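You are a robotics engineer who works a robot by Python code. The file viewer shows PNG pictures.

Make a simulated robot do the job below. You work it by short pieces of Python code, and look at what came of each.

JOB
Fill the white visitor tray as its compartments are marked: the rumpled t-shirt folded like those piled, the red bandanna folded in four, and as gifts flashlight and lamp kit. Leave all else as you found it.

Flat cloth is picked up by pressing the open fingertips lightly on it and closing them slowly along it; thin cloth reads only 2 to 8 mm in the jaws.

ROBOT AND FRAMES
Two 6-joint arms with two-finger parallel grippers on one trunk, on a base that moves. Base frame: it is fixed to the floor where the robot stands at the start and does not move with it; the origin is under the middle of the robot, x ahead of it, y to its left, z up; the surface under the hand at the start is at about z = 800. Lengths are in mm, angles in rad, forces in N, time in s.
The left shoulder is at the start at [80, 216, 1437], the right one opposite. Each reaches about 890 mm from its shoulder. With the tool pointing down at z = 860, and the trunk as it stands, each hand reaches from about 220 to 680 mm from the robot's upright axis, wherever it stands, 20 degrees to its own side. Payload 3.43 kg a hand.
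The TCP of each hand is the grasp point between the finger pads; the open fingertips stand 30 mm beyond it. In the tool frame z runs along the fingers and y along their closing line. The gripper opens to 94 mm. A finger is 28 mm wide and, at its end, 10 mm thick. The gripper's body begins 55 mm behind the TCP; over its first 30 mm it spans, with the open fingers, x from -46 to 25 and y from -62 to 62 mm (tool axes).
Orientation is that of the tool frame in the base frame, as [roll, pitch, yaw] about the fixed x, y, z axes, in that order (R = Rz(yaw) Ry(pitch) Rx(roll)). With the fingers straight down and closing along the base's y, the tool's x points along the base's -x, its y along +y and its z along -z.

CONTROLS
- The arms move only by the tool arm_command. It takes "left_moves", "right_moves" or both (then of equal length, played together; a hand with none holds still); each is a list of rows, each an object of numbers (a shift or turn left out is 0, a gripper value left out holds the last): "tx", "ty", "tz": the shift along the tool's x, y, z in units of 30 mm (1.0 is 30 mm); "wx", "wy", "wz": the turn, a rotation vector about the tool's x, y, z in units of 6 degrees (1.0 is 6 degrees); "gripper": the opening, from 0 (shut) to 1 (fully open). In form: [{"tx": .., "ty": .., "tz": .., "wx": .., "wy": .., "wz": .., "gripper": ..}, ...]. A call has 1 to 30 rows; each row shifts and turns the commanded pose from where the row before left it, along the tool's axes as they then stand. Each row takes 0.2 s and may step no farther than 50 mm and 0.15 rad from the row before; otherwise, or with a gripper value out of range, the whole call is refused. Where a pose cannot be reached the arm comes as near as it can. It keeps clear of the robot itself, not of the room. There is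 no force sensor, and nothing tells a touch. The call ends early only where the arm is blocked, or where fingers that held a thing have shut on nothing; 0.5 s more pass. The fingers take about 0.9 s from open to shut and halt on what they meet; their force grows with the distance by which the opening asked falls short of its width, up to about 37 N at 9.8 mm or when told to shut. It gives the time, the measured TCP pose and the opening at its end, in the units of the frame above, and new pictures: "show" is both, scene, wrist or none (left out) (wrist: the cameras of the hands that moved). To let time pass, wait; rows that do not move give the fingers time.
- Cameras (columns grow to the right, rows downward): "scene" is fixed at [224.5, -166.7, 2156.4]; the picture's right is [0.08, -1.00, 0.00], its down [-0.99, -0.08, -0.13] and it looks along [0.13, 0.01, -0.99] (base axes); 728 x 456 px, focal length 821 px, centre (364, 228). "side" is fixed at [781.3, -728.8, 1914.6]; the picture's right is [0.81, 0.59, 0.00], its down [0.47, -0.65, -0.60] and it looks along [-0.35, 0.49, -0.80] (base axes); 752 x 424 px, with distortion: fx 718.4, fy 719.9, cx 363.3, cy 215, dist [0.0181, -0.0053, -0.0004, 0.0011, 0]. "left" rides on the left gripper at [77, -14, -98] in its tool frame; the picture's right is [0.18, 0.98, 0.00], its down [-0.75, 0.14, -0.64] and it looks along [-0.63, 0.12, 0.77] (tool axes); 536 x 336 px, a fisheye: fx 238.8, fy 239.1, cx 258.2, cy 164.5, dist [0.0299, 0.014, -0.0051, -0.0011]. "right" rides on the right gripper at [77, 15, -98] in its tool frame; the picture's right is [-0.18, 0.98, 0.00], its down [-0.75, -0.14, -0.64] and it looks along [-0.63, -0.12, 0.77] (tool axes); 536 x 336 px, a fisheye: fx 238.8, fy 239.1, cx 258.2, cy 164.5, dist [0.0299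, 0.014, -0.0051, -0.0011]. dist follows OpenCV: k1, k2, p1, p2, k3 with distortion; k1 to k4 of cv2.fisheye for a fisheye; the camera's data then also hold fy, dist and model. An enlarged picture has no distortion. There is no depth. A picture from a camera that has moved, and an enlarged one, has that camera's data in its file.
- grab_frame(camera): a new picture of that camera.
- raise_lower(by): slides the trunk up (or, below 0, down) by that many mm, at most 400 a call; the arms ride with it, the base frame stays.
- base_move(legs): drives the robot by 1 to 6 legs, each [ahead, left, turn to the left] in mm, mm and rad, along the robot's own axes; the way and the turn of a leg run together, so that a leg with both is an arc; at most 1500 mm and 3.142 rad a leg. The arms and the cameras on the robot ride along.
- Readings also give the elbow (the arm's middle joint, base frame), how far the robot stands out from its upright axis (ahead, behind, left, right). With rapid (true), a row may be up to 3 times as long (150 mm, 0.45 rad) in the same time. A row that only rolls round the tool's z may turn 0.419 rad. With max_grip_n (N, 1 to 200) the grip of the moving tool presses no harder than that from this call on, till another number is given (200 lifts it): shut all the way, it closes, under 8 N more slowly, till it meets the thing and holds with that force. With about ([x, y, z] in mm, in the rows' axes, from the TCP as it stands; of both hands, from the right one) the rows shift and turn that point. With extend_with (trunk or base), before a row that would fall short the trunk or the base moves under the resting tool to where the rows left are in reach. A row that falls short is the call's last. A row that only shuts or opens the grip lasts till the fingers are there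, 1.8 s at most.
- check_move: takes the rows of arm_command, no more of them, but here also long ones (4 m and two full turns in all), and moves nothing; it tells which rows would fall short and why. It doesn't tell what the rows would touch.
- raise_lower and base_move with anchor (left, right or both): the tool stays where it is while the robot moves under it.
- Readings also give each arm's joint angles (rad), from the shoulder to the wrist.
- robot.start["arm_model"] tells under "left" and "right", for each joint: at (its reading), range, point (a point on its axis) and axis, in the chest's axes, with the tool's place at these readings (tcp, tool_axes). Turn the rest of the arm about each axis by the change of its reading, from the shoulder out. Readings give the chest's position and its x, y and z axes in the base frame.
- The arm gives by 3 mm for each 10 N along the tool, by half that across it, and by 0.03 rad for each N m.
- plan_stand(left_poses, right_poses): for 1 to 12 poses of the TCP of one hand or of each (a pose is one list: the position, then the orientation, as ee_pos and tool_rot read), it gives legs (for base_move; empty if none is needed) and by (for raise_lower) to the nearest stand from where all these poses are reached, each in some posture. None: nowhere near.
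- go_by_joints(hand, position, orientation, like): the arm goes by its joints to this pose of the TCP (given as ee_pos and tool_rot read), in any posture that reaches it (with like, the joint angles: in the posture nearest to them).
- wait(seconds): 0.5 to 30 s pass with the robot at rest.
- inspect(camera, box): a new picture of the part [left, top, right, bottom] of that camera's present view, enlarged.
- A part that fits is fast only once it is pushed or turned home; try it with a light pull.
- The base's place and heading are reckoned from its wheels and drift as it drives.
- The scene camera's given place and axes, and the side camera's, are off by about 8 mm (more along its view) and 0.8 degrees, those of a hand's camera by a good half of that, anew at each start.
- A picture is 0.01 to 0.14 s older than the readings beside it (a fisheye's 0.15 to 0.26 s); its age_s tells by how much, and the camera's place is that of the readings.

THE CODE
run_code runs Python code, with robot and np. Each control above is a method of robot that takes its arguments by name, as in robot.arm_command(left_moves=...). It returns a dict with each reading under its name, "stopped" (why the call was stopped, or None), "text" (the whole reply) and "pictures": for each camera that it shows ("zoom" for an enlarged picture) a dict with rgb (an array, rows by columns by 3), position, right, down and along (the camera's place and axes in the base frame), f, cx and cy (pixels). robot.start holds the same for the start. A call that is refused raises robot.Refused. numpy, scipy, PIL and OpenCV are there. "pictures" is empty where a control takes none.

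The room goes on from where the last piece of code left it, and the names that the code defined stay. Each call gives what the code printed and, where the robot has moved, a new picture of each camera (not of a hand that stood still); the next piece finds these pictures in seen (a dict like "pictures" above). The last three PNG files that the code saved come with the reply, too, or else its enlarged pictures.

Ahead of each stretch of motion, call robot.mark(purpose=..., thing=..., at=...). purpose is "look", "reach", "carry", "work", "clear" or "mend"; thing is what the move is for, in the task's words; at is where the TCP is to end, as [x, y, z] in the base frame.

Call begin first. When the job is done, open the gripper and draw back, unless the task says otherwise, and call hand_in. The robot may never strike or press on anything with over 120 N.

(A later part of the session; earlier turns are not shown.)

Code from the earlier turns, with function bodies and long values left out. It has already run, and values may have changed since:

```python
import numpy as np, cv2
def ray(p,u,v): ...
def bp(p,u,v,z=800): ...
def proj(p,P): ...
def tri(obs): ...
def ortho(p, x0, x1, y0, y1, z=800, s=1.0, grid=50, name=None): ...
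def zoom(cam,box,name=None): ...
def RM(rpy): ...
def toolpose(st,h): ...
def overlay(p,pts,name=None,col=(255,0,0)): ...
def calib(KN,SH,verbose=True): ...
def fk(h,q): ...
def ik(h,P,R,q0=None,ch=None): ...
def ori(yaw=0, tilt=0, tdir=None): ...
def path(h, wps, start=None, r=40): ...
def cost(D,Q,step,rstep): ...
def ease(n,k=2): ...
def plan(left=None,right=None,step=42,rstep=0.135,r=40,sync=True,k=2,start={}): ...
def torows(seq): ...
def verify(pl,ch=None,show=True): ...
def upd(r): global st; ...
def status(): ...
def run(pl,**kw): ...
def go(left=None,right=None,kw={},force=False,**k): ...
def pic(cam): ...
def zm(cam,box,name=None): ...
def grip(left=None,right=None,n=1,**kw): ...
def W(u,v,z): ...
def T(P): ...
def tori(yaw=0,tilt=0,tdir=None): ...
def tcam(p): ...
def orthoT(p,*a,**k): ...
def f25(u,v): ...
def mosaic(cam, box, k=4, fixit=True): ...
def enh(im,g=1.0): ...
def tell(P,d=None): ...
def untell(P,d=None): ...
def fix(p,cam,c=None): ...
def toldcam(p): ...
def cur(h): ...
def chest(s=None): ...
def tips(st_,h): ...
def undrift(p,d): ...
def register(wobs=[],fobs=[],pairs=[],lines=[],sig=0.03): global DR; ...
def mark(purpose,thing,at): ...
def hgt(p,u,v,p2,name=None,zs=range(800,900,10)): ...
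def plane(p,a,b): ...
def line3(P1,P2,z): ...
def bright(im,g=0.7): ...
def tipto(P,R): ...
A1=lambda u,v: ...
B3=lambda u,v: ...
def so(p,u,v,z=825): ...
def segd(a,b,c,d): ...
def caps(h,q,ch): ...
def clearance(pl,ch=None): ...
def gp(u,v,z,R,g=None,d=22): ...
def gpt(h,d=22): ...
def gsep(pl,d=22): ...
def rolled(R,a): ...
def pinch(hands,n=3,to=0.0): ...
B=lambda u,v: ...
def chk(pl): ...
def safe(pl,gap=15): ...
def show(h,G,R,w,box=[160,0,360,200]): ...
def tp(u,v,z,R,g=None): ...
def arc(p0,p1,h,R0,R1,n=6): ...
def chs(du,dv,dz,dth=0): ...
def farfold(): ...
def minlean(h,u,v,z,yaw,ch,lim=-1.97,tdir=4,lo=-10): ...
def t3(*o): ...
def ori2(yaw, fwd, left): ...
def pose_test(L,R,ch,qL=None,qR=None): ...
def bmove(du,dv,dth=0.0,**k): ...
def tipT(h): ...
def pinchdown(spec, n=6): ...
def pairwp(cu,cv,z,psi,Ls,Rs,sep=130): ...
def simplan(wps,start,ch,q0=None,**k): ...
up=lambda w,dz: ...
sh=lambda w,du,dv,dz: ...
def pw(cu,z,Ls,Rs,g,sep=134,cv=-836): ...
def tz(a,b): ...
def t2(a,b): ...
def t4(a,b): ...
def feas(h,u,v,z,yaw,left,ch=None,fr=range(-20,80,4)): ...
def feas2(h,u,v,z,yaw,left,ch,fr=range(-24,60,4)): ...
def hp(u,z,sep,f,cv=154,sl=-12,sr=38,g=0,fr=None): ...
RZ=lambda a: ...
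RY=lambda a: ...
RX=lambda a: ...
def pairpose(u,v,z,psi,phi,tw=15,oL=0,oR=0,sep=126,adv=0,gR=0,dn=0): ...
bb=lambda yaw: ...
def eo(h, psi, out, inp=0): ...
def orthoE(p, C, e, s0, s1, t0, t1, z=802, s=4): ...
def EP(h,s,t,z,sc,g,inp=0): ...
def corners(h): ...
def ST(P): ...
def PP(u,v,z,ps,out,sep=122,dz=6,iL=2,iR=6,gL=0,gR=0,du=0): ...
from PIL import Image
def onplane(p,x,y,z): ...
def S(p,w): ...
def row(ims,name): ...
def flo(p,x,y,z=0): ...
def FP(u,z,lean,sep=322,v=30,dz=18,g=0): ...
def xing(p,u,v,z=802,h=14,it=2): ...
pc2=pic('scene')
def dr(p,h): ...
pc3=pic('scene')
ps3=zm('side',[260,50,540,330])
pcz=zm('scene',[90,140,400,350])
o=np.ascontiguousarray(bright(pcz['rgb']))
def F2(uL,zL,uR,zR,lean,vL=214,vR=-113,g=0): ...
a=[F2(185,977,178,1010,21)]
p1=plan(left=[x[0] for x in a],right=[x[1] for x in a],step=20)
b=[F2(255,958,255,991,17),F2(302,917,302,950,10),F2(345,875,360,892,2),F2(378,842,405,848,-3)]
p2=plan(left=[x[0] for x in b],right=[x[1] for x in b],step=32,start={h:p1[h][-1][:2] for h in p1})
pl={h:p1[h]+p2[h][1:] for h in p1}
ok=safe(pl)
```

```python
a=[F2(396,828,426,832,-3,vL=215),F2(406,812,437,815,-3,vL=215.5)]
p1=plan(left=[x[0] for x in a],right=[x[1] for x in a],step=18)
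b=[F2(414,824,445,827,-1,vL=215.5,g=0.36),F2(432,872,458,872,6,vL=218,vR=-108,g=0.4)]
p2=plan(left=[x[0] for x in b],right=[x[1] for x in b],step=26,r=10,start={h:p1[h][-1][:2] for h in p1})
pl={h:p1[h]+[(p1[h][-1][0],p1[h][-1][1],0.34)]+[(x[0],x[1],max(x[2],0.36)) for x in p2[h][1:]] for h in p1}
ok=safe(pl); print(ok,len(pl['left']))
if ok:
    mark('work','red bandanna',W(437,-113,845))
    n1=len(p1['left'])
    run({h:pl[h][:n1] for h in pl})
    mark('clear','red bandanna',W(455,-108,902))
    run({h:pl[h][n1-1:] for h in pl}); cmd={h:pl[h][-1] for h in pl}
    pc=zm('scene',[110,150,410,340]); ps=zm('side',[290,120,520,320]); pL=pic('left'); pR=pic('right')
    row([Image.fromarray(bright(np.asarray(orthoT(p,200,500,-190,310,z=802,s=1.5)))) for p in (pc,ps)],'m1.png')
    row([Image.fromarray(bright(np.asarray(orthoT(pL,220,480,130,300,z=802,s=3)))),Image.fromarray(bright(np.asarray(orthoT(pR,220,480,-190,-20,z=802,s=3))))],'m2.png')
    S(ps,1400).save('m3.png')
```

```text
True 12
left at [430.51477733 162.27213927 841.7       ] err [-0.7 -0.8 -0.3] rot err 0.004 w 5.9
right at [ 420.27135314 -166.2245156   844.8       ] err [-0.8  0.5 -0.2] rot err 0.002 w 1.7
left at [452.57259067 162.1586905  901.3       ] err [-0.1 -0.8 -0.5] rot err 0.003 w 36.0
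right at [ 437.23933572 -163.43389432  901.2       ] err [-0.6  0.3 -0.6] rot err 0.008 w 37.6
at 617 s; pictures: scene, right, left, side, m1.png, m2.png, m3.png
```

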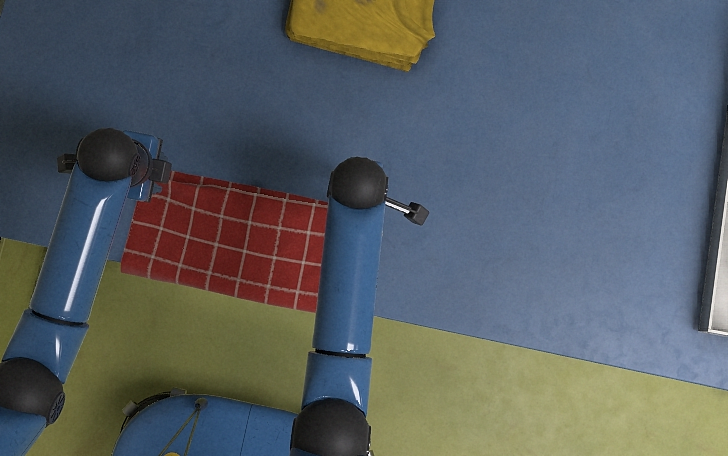

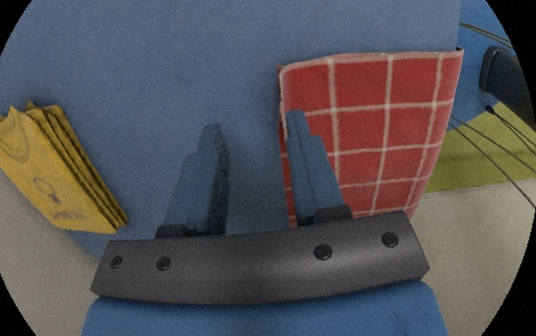

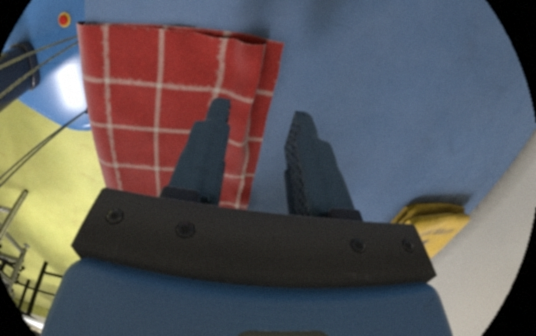

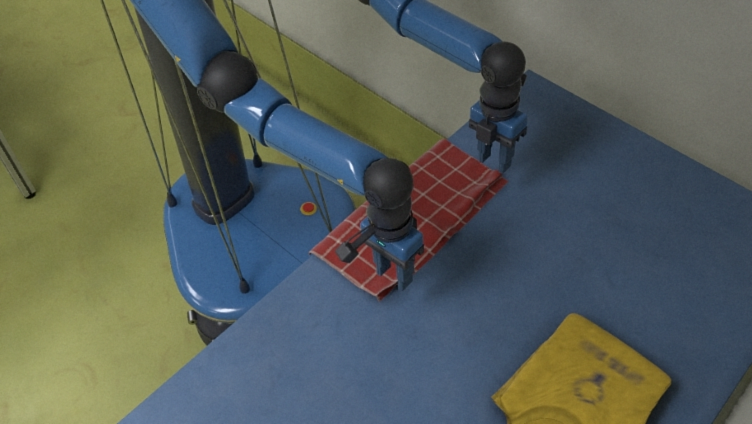

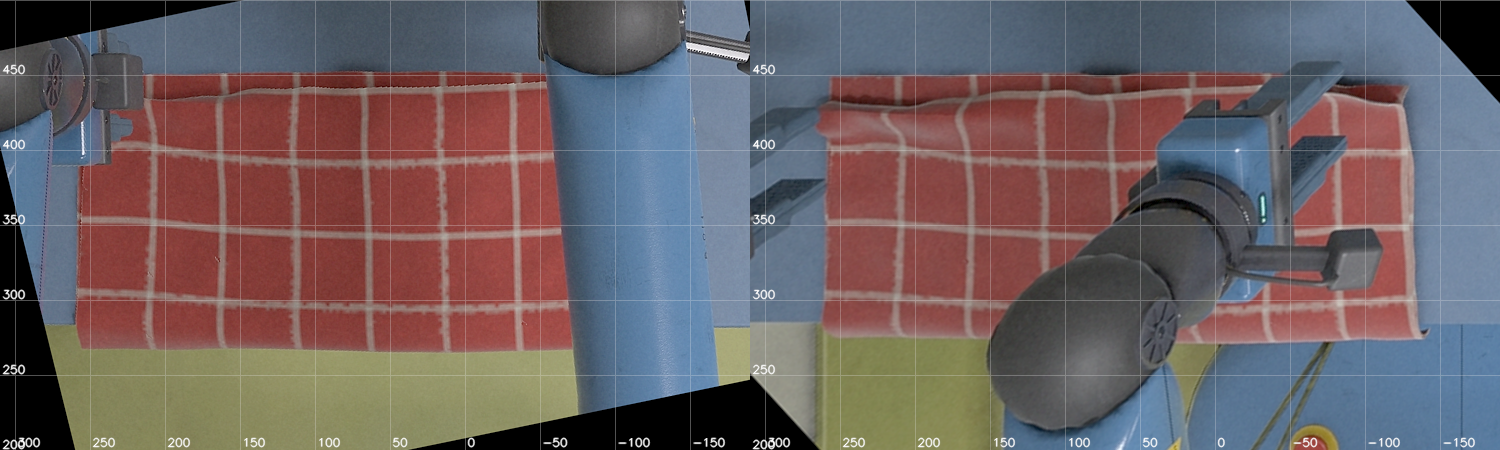

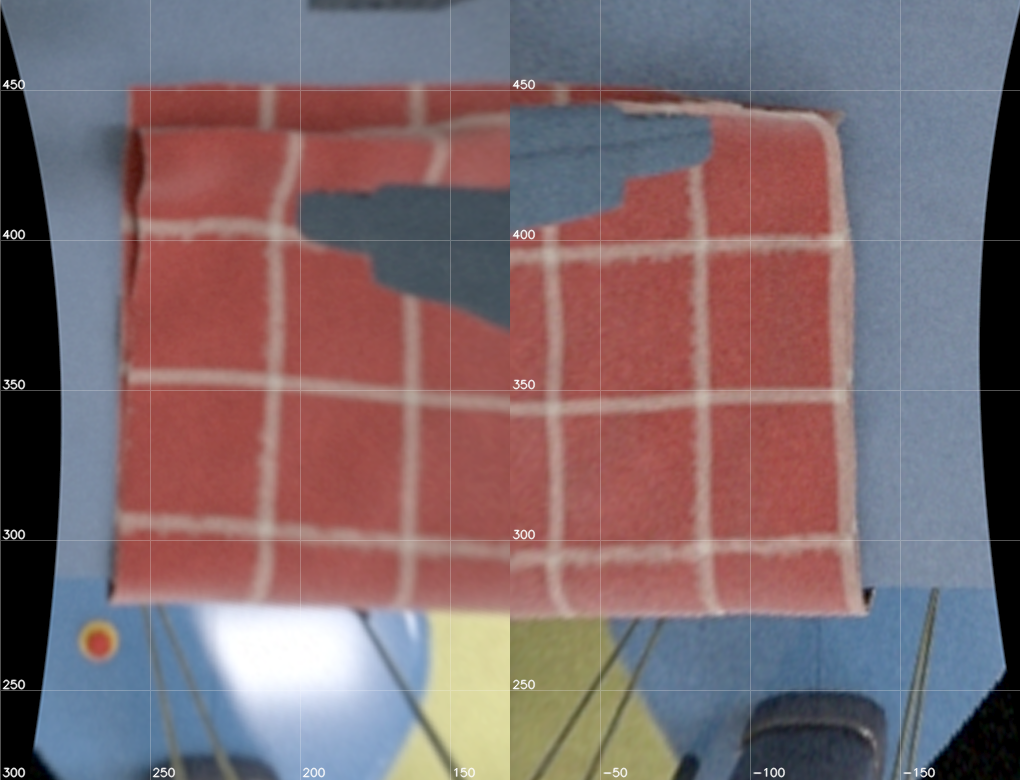

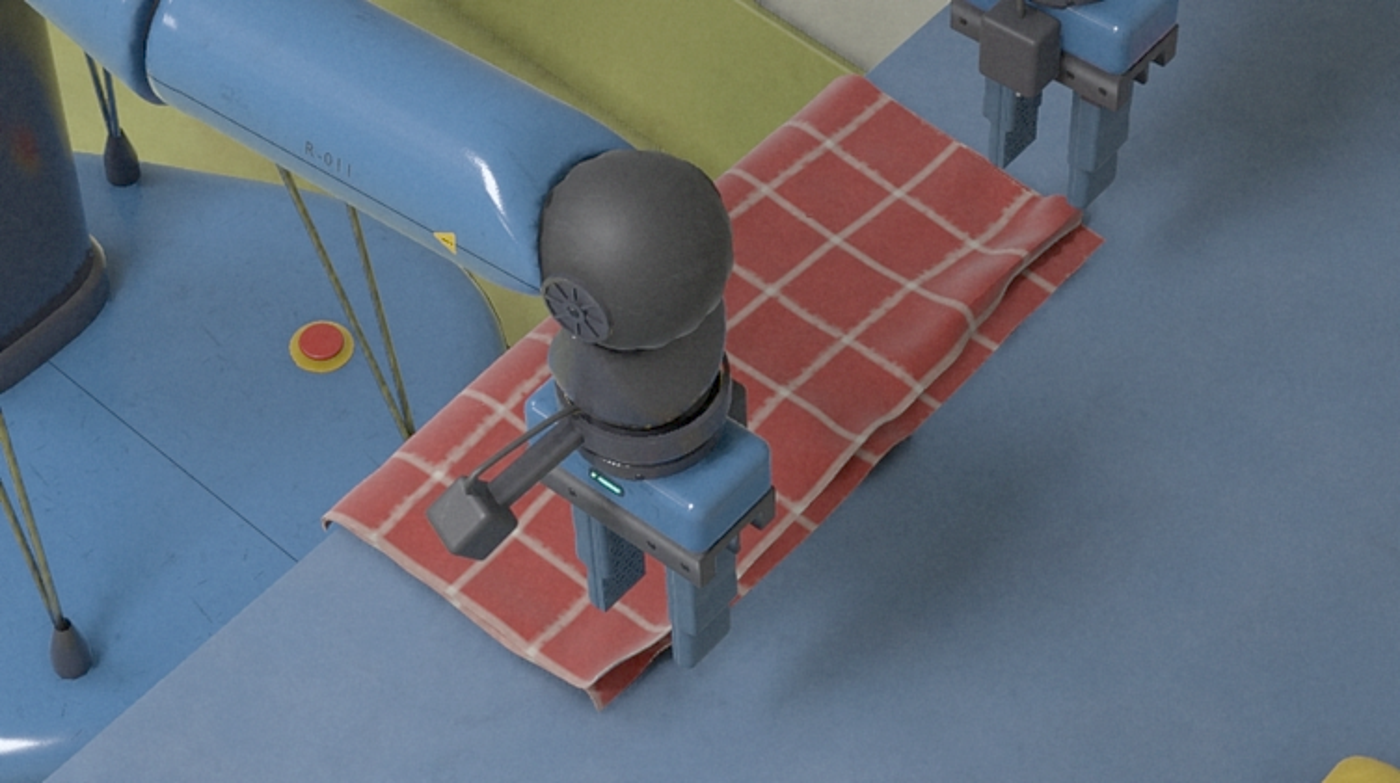

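```python
c0=T(chest()[0]); print(c0, np.degrees(np.arctan2(*(T(chest()[1][:,0]))[[1,0]])))
for bu,bv,cz in((-100,110,1340),(-60,70,1405),(-20,60,1405),(20,60,1405),(-20,20,1340),(-60,40,1340),(-20,100,1405)):
    print(bu,bv,cz,end=' ')
    pose_test(tp(297,248,801,eo('left',0,-4,0),.3),tp(421,246,801,eo('right',0,-4,0),.3),chs(bu-c0[0],bv-c0[1],cz-c0[2]),qL=[0,0,0,1.6,0,-1.6,-3],qR=[-0.8,0.5,0,1,0,-1.5,-2.3])
```

```text
[-197.79053507   59.18085858 1405.9       ] -0.4514209335982387
-100 110 1340 L [-0.18 -0.08  0.    1.96  0.07 -1.86  0.21] 0.0 R [-0.7   0.7   0.    0.83 -0.05 -1.57 -2.45] 0.0 gap [-11   2   1]
-60 70 1405 L [-0.07 -0.22  0.    1.88  0.07 -1.66  0.08] 0.0 R [-0.8   0.84  0.    0.33 -0.05 -1.23 -2.33] 0.0 gap [7 2 1]
-20 60 1405 L [-0.04 -0.33  0.    1.97  0.07 -1.64  0.05] 0.0 R [-0.86  0.67  0.    0.67 -0.05 -1.4  -2.28] 0.0 gap [6 2 1]
20 60 1405 L [-0.05 -0.44  0.    2.05  0.07 -1.6   0.06] 0.0 R [-0.92  0.54  0.    0.89 -0.04 -1.49 -2.22] 0.0 gap [9 2 1]
-20 20 1340 L [ 0.13 -0.32  0.    2.17  0.07 -1.86 -0.1 ] 0.0 R [-0.91  0.74  0.    0.75 -0.04 -1.55 -2.24] 0.0 gap [7 2 1]
-60 40 1340 L [ 0.04 -0.21  0.    2.08  0.07 -1.87 -0.01] 0.0 R [-0.84  0.8   0.    0.63 -0.05 -1.49 -2.31] 0.0 gap [2 2 1]
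-20 100 1405 L [-0.2  -0.32  0.    1.96  0.07 -1.63  0.22] 0.0 R [-0.81  0.53  0.    0.92 -0.05 -1.5  -2.33] 0.0 gap [0 2 1]
at 617 s; pictures: none, as the robot has not moved
```

```python
chA=chs(-10-c0[0],55-c0[1],0)
Lp=tp(294,248,801,eo('left',0,-4,0),.34); Rp=tp(424,246,801,eo('right',0,-4,0),.34)
pose_test(Lp,Rp,chA,qL=[0,0,0,1.6,0,-1.6,0],qR=[-0.8,0.5,0,1,0,-1.5,-2.3])
print('approach')
wps=[(tp(330,250,875,eo('left',-35,0,0),.34),tp(470,110,885,eo('right',-45,2,0),.34)),(tp(294,250,845,eo('left',0,-4,0),.34),tp(427,248,845,eo('right',0,-4,0),.34))]
pl,q=simplan(wps,(cmd['left'],cmd['right']),chA)
print('lift')
wps=[PP(365,228,850,0,-4,sep=128,dz=0,iL=1,iR=3),PP(410,180,960,-15,8,sep=126,dz=0,iL=3,iR=5),PP(490,110,1100,-55,28,sep=126,dz=0,iL=4,iR=4),PP(580,55,1235,-90,46,sep=126,dz=0,iL=4,iR=4)]
pl,q=simplan(wps,(Lp,Rp),chA,q0=q)
for cz in (1405,1250):
  print('tray',cz)
  chB=chs(82-c0[0],-770-c0[1],cz-c0[2])
  s0=PP(670,-800,1235,-90,52,sep=126,dz=0,iL=4,iR=4)
  wps=[PP(935,-810,1190,-90,50,sep=126,dz=0,iL=4,iR=4),PP(820,-810,1120,-90,45,sep=126,dz=0,iL=4,iR=4),PP(650,-810,1000,-90,35,sep=126,dz=0,iL=4,iR=4),PP(715,-810,975,-90,28,sep=126,dz=0,iL=4,iR=4),PP(875,-810,818,-90,20,sep=126,dz=0,iL=4,iR=4)]
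  simplan(wps,s0,chB,q0=q)
```

```text
L [-0.02 -0.37  0.    2.    0.07 -1.62  0.03] 0.0 R [-0.88  0.66  0.    0.68 -0.05 -1.39 -2.26] 0.0 gap [12  2  1]
approach
gap [231, 223, 208, 187, 167, 149, 132, 117, 104, 91, 79, 65, 50, 36, 23, 15, 11] 
err [0, 0, 0, 0, 0, 0, 0, 0, 0, 0, 0, 0, 0, 0, 0, 0, 0]
left [-0.15 -0.37  0.    1.91 -0.02 -1.88 -1.42] [-0.01 -0.03  0.    2.14  0.07 -1.76  0.03]
right [-0.88  0.05  0.    0.89 -0.05 -1.8  -2.27] [-0.15  0.62  0.    1.82  0.   -1.57 -1.43]
lift
gap [12, 12, 13, 16, 20, 31, 44, 51, 56, 56, 56, 57, 55, 49, 45, 44, 45, 48, 49] 
err [0, 0, 0, 0, 0, 7, 21, 26, 30, 32, 32, 31, 28, 22, 16, 9, 3, 0, 0]
left [-0.51 -0.37  0.    2.   -0.49 -2.01 -1.39] [-0.02  0.54  0.    2.37  0.07 -1.62  0.13]
right [-0.88  0.39  0.    0.68 -0.22 -1.98 -2.3 ] [-0.37  0.66  0.    2.22  0.21 -1.39 -1.39]
tray 1405
gap [49, 49, 49, 49, 49, 49, 49, 49, 49, 49, 49, 49, 49, 49, 49, 49, 49, 49, 49, 49, 49, 58, 67, 72] 
err [0, 0, 0, 0, 0, 0, 0, 0, 0, 0, 0, 0, 0, 0, 0, 0, 0, 0, 0, 0, 0, 22, 45, 57]
left [-0.47  0.23  0.    0.22 -0.31 -1.85 -1.36] [-0.26  0.95  0.    2.25 -0.03 -0.66 -1.2 ]
right [-0.33  0.17  0.    0.22 -0.19 -1.87 -1.45] [-0.16  0.95  0.    2.31  0.02 -0.67 -1.36]
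tray 1250
gap [36, 39, 44, 49, 49, 49, 49, 49, 49, 49, 49, 49, 49, 49, 49, 49, 49, 49, 49, 49, 49, 49, 49, 50] 
err [39, 33, 22, 3, 0, 0, 0, 0, 0, 0, 0, 0, 0, 0, 0, 0, 0, 0, 0, 0, 0, 0, 0, 3]
left [-0.49  0.49  0.    0.22 -0.42 -2.01 -1.48] [-0.26  1.15  0.    2.21 -0.03 -1.01 -1.28]
right [-0.35  0.45  0.    0.52 -0.27 -2.01 -1.51] [-0.16  1.12  0.    2.28  0.02 -1.17 -1.39]
at 617 s; pictures: none, as the robot has not moved
```

```python
mark('reach','red bandanna',W(424,246,870))
bmove(-14-c0[0],55-c0[1],anchor='both'); status()
wps=[(tp(330,250,872,eo('left',-35,0,0),.34),tp(470,110,880,eo('right',-45,2,0),.34)),(tp(294,249,842,eo('left',0,-4,0),.34),tp(427,247,842,eo('right',0,-4,0),.34))]
pl=plan([w[0] for w in wps],[w[1] for w in wps])
ok=safe(pl,gap=8); print(ok)
if ok:
    run(pl); cmd={h:pl[h][-1] for h in pl}
    pc=zm('scene',[90,150,410,340]); ps=zm('side',[290,100,540,320]); pL=zm('left',[170,20,350,200]); pR=zm('right',[170,20,350,200])
    row([Image.fromarray(bright(np.asarray(orthoT(p,220,500,-190,310,z=802,s=1.5)))) for p in (pc,ps)],'m1.png')
    row([Image.fromarray(bright(np.asarray(orthoT(pL,240,370,190,300,z=802,s=5,grid=10)))),Image.fromarray(bright(np.asarray(orthoT(pR,360,490,190,300,z=802,s=5,grid=10))))],'m2.png')
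    row([S(pL,700),S(pR,700)],'m3.png')
```

```text
stopped None chest [ -16.    56.  1405.9] t 621.5
left [450.38953351 165.0369298  901.7       ] z [ 0.1  -0.01 -0.99] y [ 0.99 -0.12  0.1 ] w 36.0 q [-0.145, -0.017, 0.0, 1.902, -0.016, -1.782, -1.424]
right [ 436.72007807 -161.08647627  901.7       ] z [ 0.1  -0.01 -1.  ] y [-0.99  0.12 -0.1 ] w 37.6 q [-0.148, 0.063, 0.0, 1.81, -0.01, -1.775, -1.435]
t 621.5 base [-22.0, 53.2, -0.052] chest [-25.8, 51.2, 1405.9]
True
left at [322.68985825 212.4979974  871.3       ] err [-0.3 -0.  -0.6] rot err 0.002 w 33.0
right at [454.78205584 194.38442965 872.2       ] err [0.1 0.4 0.3] rot err 0.003 w 31.7
at 625 s; pictures: scene, right, left, side, m1.png, m2.png, m3.png
```

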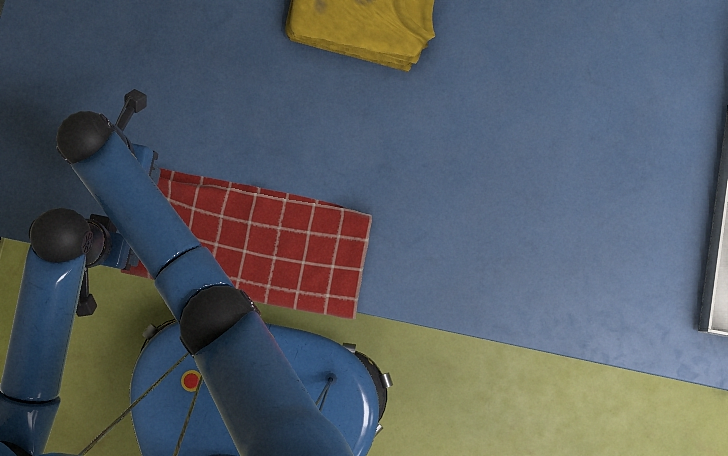

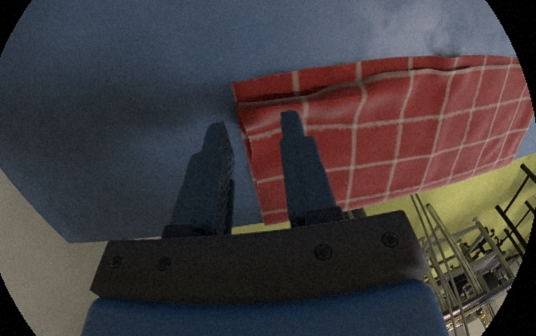

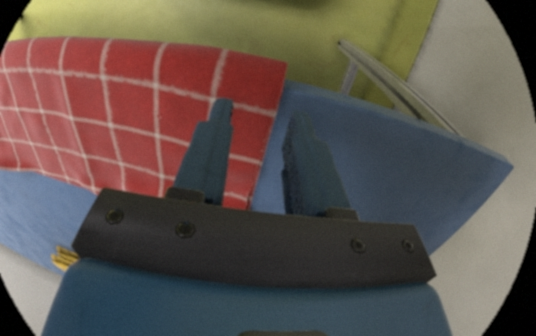

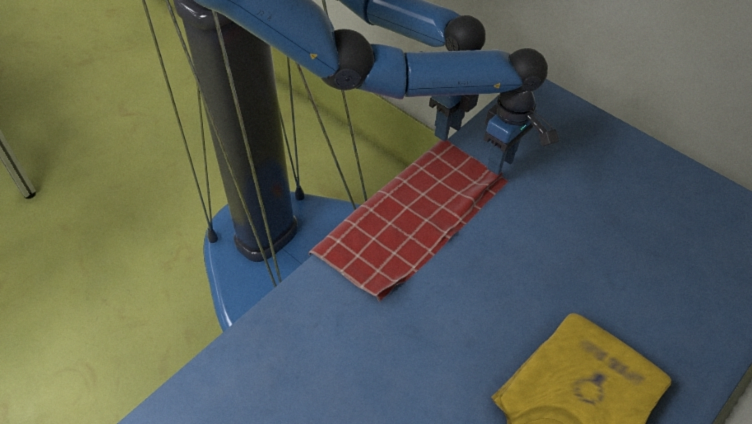

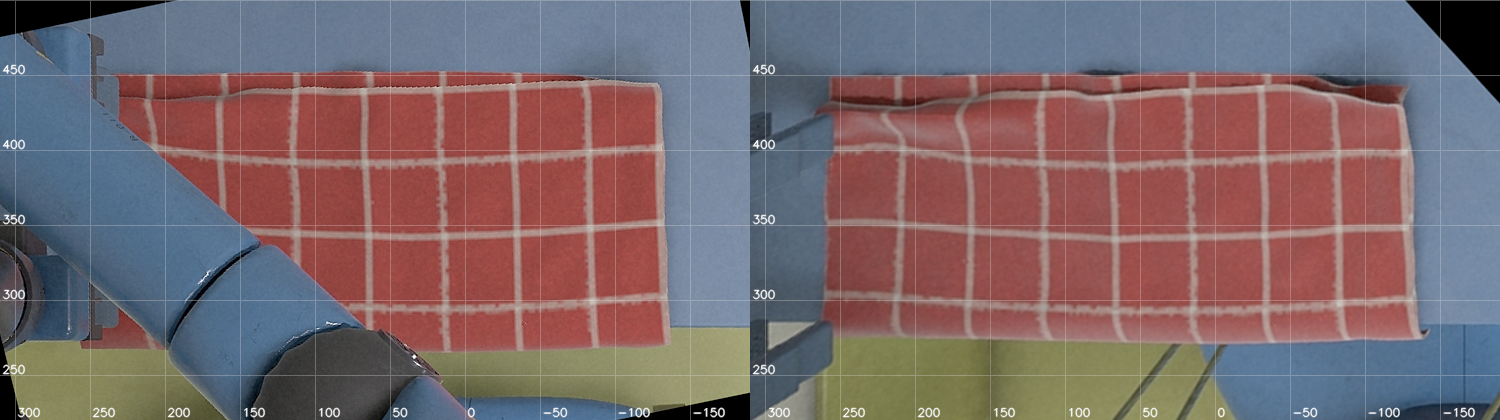

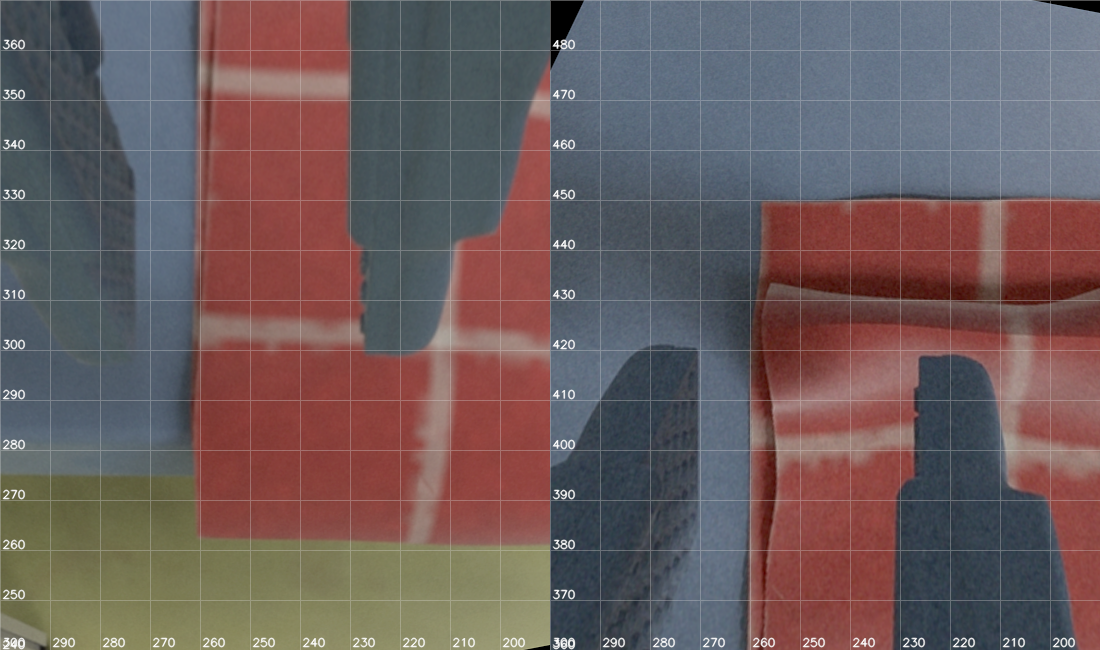

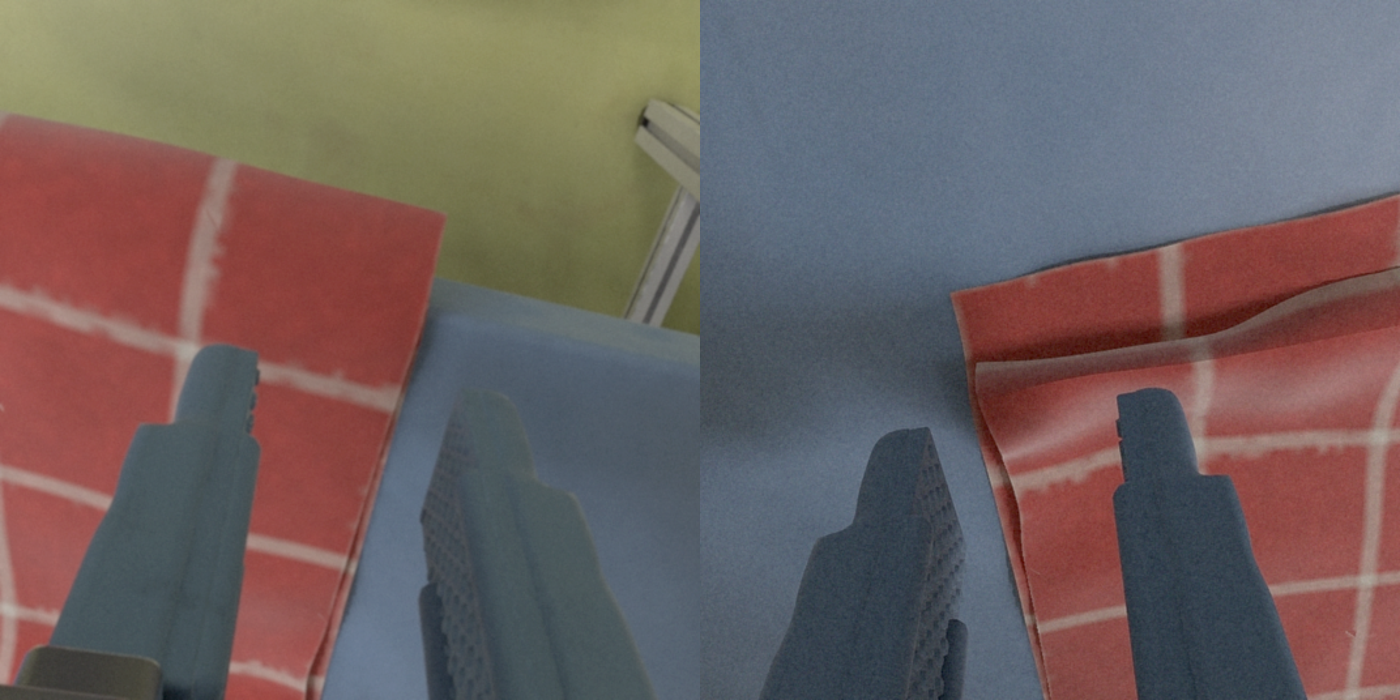

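```python
C1=np.array([295.,261.5]); psi=-1.3; e_=np.array([np.cos(np.radians(psi)),np.sin(np.radians(psi))]); n_=np.array([-e_[1],e_[0]])
sS={'left':0.,'right':129.}; t0={'left':3.5-16.5,'right':3.5-15.85}
pl=plan(left=[EP('left',0,t0['left'],812,3.5,.34),EP('left',0,t0['left'],799.9,3.5,.34)],right=[EP('right',129,t0['right'],812,3.5,.34),EP('right',129,t0['right'],799.9,3.5,.34)],step=14,r=5)
ok=safe(pl,gap=8); print(ok,len(pl['left']))
if ok:
    run(pl); cmd={h:pl[h][-1] for h in pl}
    for h in pl: corners(h)
    pL=zm('left',[190,40,340,190]); pR=zm('right',[180,40,330,190]); ps=zm('side',[420,115,530,205])
    row([S(pL,700),S(pR,700)],'m2.png'); S(ps,1400).save('m3.png')
```

```text
True 7
left at [323.60917345 211.42335347 831.5       ] err [-0.  -0.3  1.7] rot err 0.005 w 33.0
right at [451.1916637 193.3601815 832.2      ] err [-0.1 -0.   2.4] rot err 0.003 w 31.4
left t -29.6 z inner edge 802.5 802.5 outer edge 803.1
left t 3.3 z inner edge 800.6 800.6 outer edge 800.0
right t -28.1 z inner edge 803.2 803.2 outer edge 803.8
right t 3.3 z inner edge 801.3 801.3 outer edge 800.7
at 627 s; pictures: scene, right, left, side, m2.png, m3.png
```

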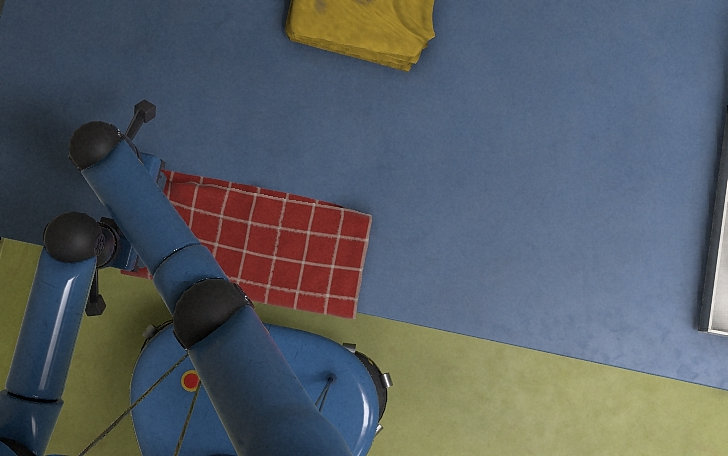

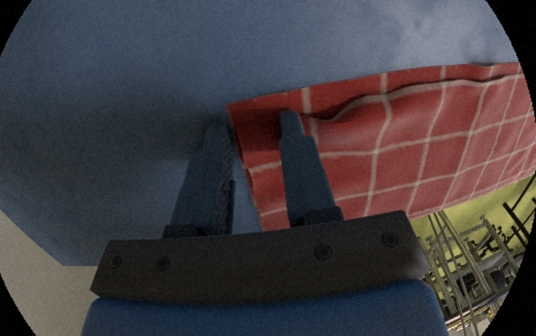

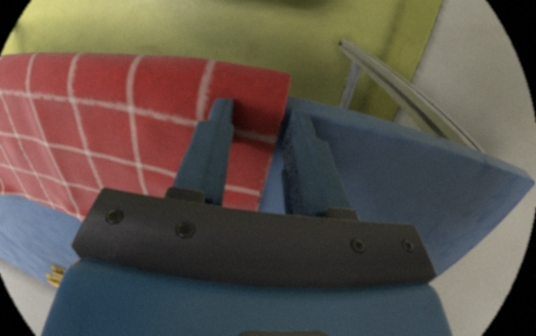

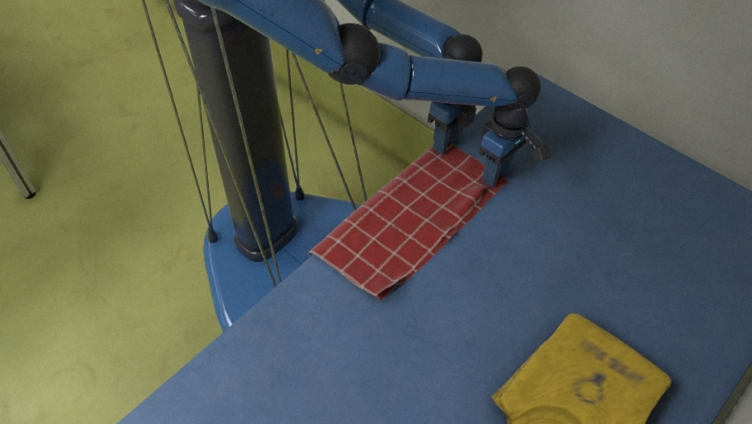

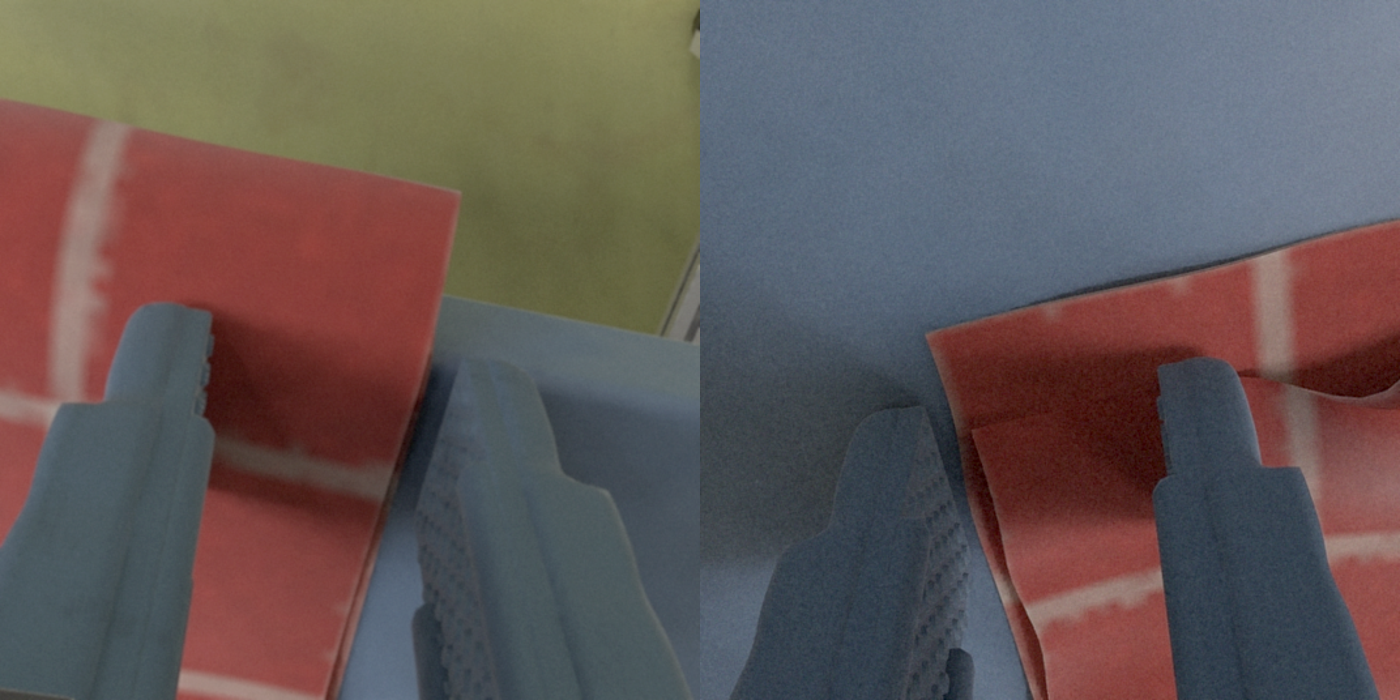

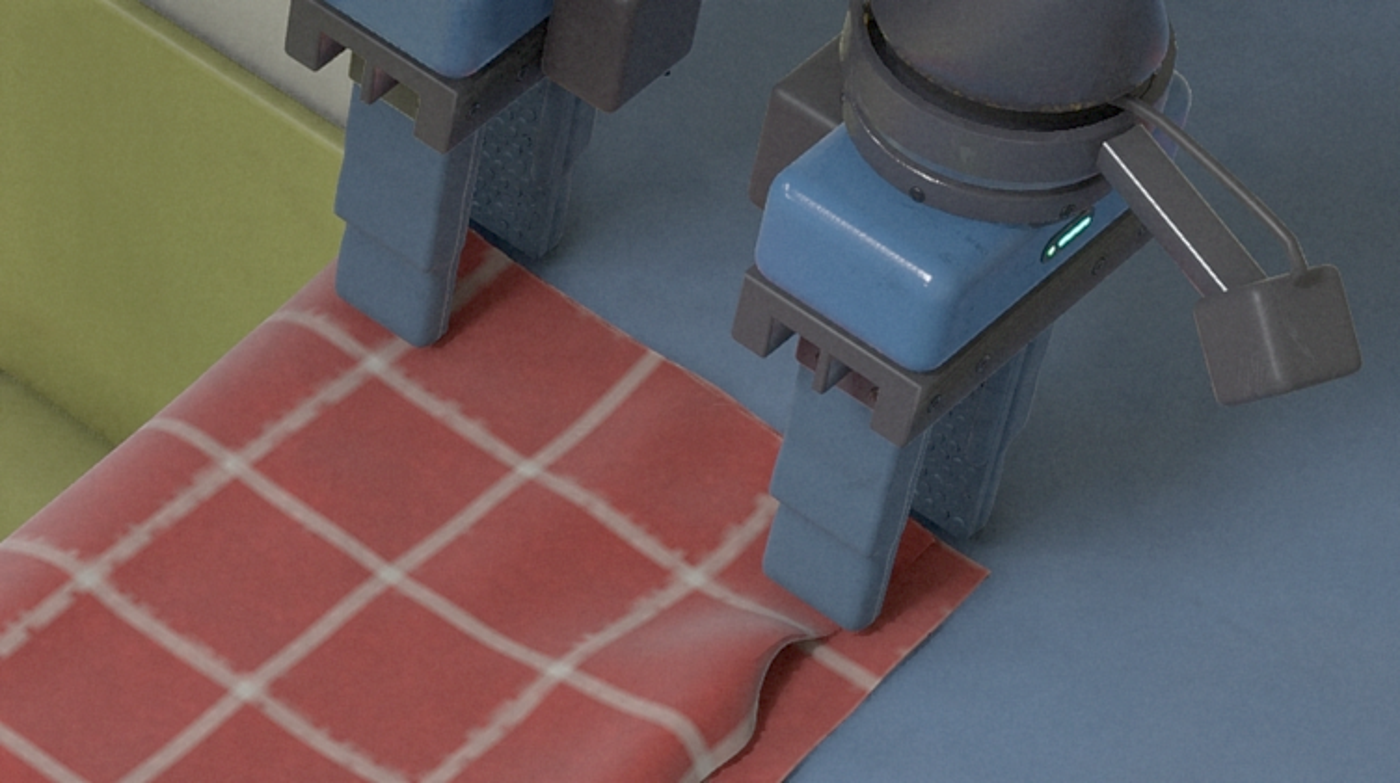

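```python
mark('reach','red bandanna',W(424,232,830))
pl={}
for h in('left','right'):
    seq=[cmd[h]]
    for i in range(1,9):
        f=i/8; g=0.34*(1-f); sc=4.0+3.5*f; w=max(94*g,2)
        z=800.25+(w/2+10)*np.sin(np.radians(sc))-1.9
        seq.append(EP(h,sS[h],t0[h]-14*f,z,sc,g))
    seq+=[seq[-1]]*2
    pl[h]=seq
ok=safe(pl,gap=8); print(ok)
if ok:
    run(pl); cmd={h:pl[h][-1] for h in pl}
    for h in pl: corners(h)
    pL=zm('left',[190,40,340,190]); pR=zm('right',[180,40,330,190]); ps=zm('side',[420,115,530,205])
    row([S(pL,700),S(pR,700)],'m2.png'); S(ps,1400).save('m3.png')
```

```text
True
left at [322.40917293 199.88168987 833.9       ] err [ 0.5 -0.   4.4] rot err 0.007 w 3.6
right at [449.86216519 182.73133238 833.2       ] err [0.3 1.1 3.7] rot err 0.002 w 8.2
left t -28.9 z inner edge 804.5 804.4 outer edge 805.8
left t -25.4 z inner edge 804.0 803.9 outer edge 802.6
right t -29.2 z inner edge 804.0 804.0 outer edge 805.3
right t -21.1 z inner edge 802.9 802.9 outer edge 801.6
at 629 s; pictures: scene, right, left, side, m2.png, m3.png
```

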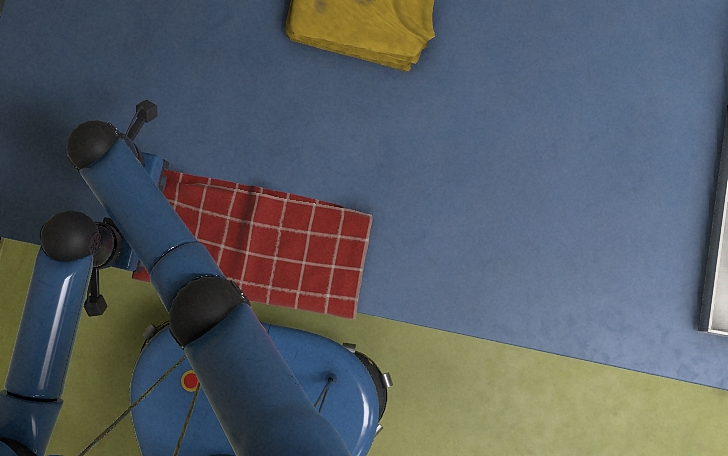

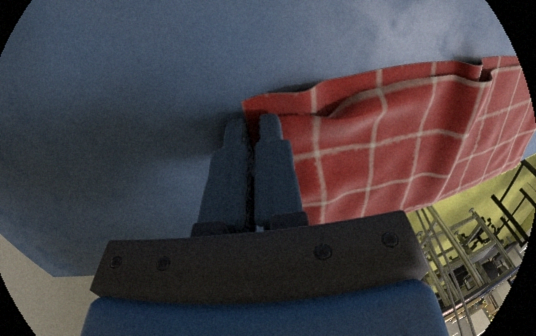

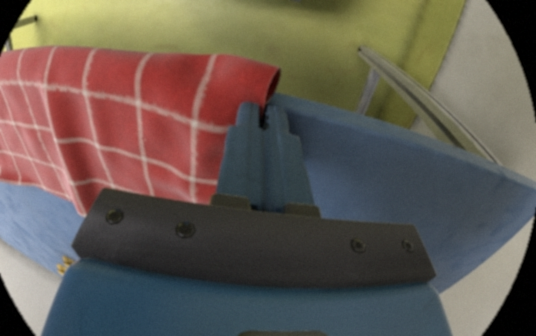

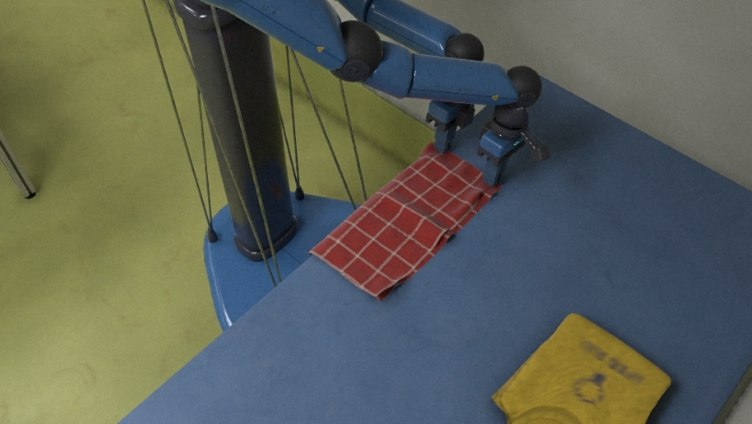

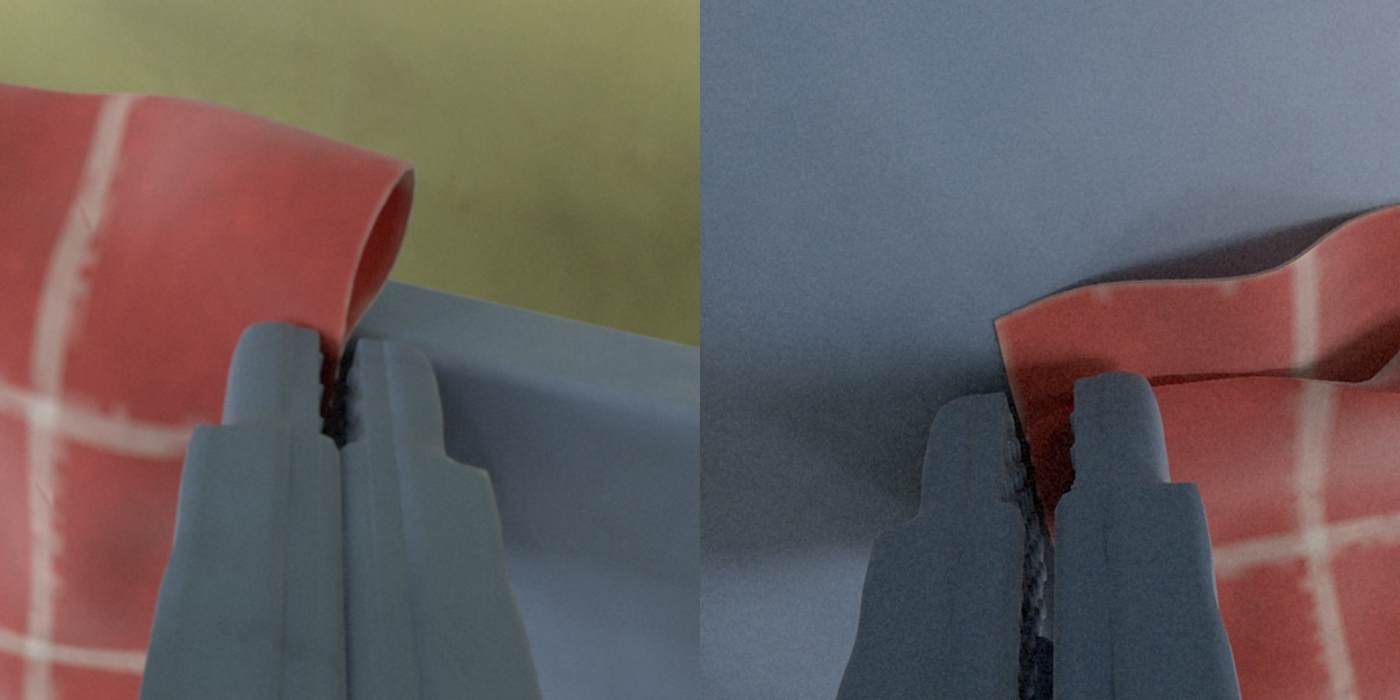

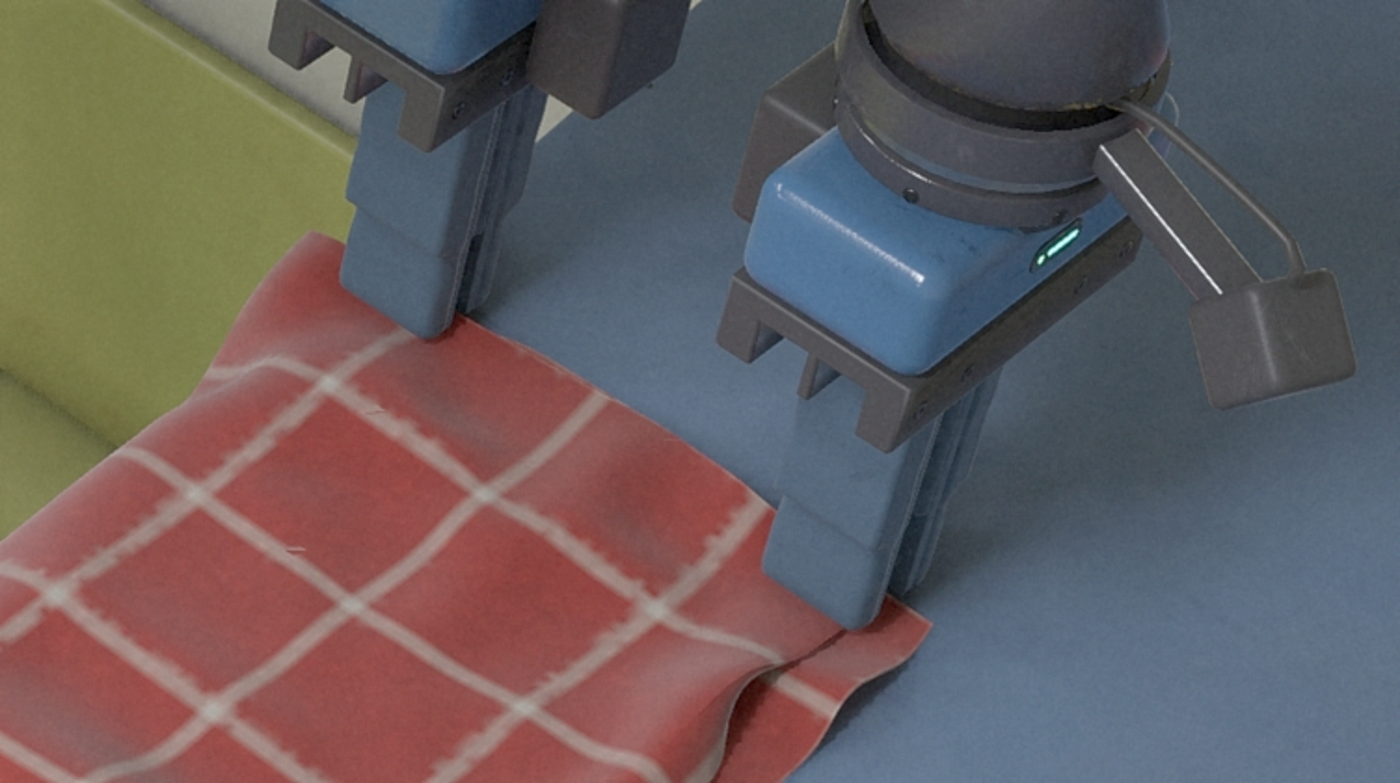

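```python
mark('work','red bandanna',W(424,232,852))
pl=plan(left=[EP('left',0,t0['left']-13,823,7.5,0)],right=[EP('right',129,t0['right']-13,823,7.5,0)],step=9,start={h:cmd[h][:2] for h in cmd})
ok=safe(pl,gap=8); print(ok)
if ok:
    run(pl); cmd={h:pl[h][-1] for h in pl}
    pL=zm('left',[190,40,340,190]); pR=zm('right',[180,40,330,190]); ps=zm('side',[420,115,530,205])
    row([S(pL,700),S(pR,700)],'m2.png'); S(ps,1400).save('m3.png')
```

```text
True
left at [321.89641599 201.024966   853.5       ] err [-0.1  0.1  0.8] rot err 0.002 w 2.0
right at [449.64723641 182.54746934 852.6       ] err [-0.1 -0.  -0.1] rot err 0.005 w 1.7
at 631 s; pictures: scene, right, left, side, m2.png, m3.png
```

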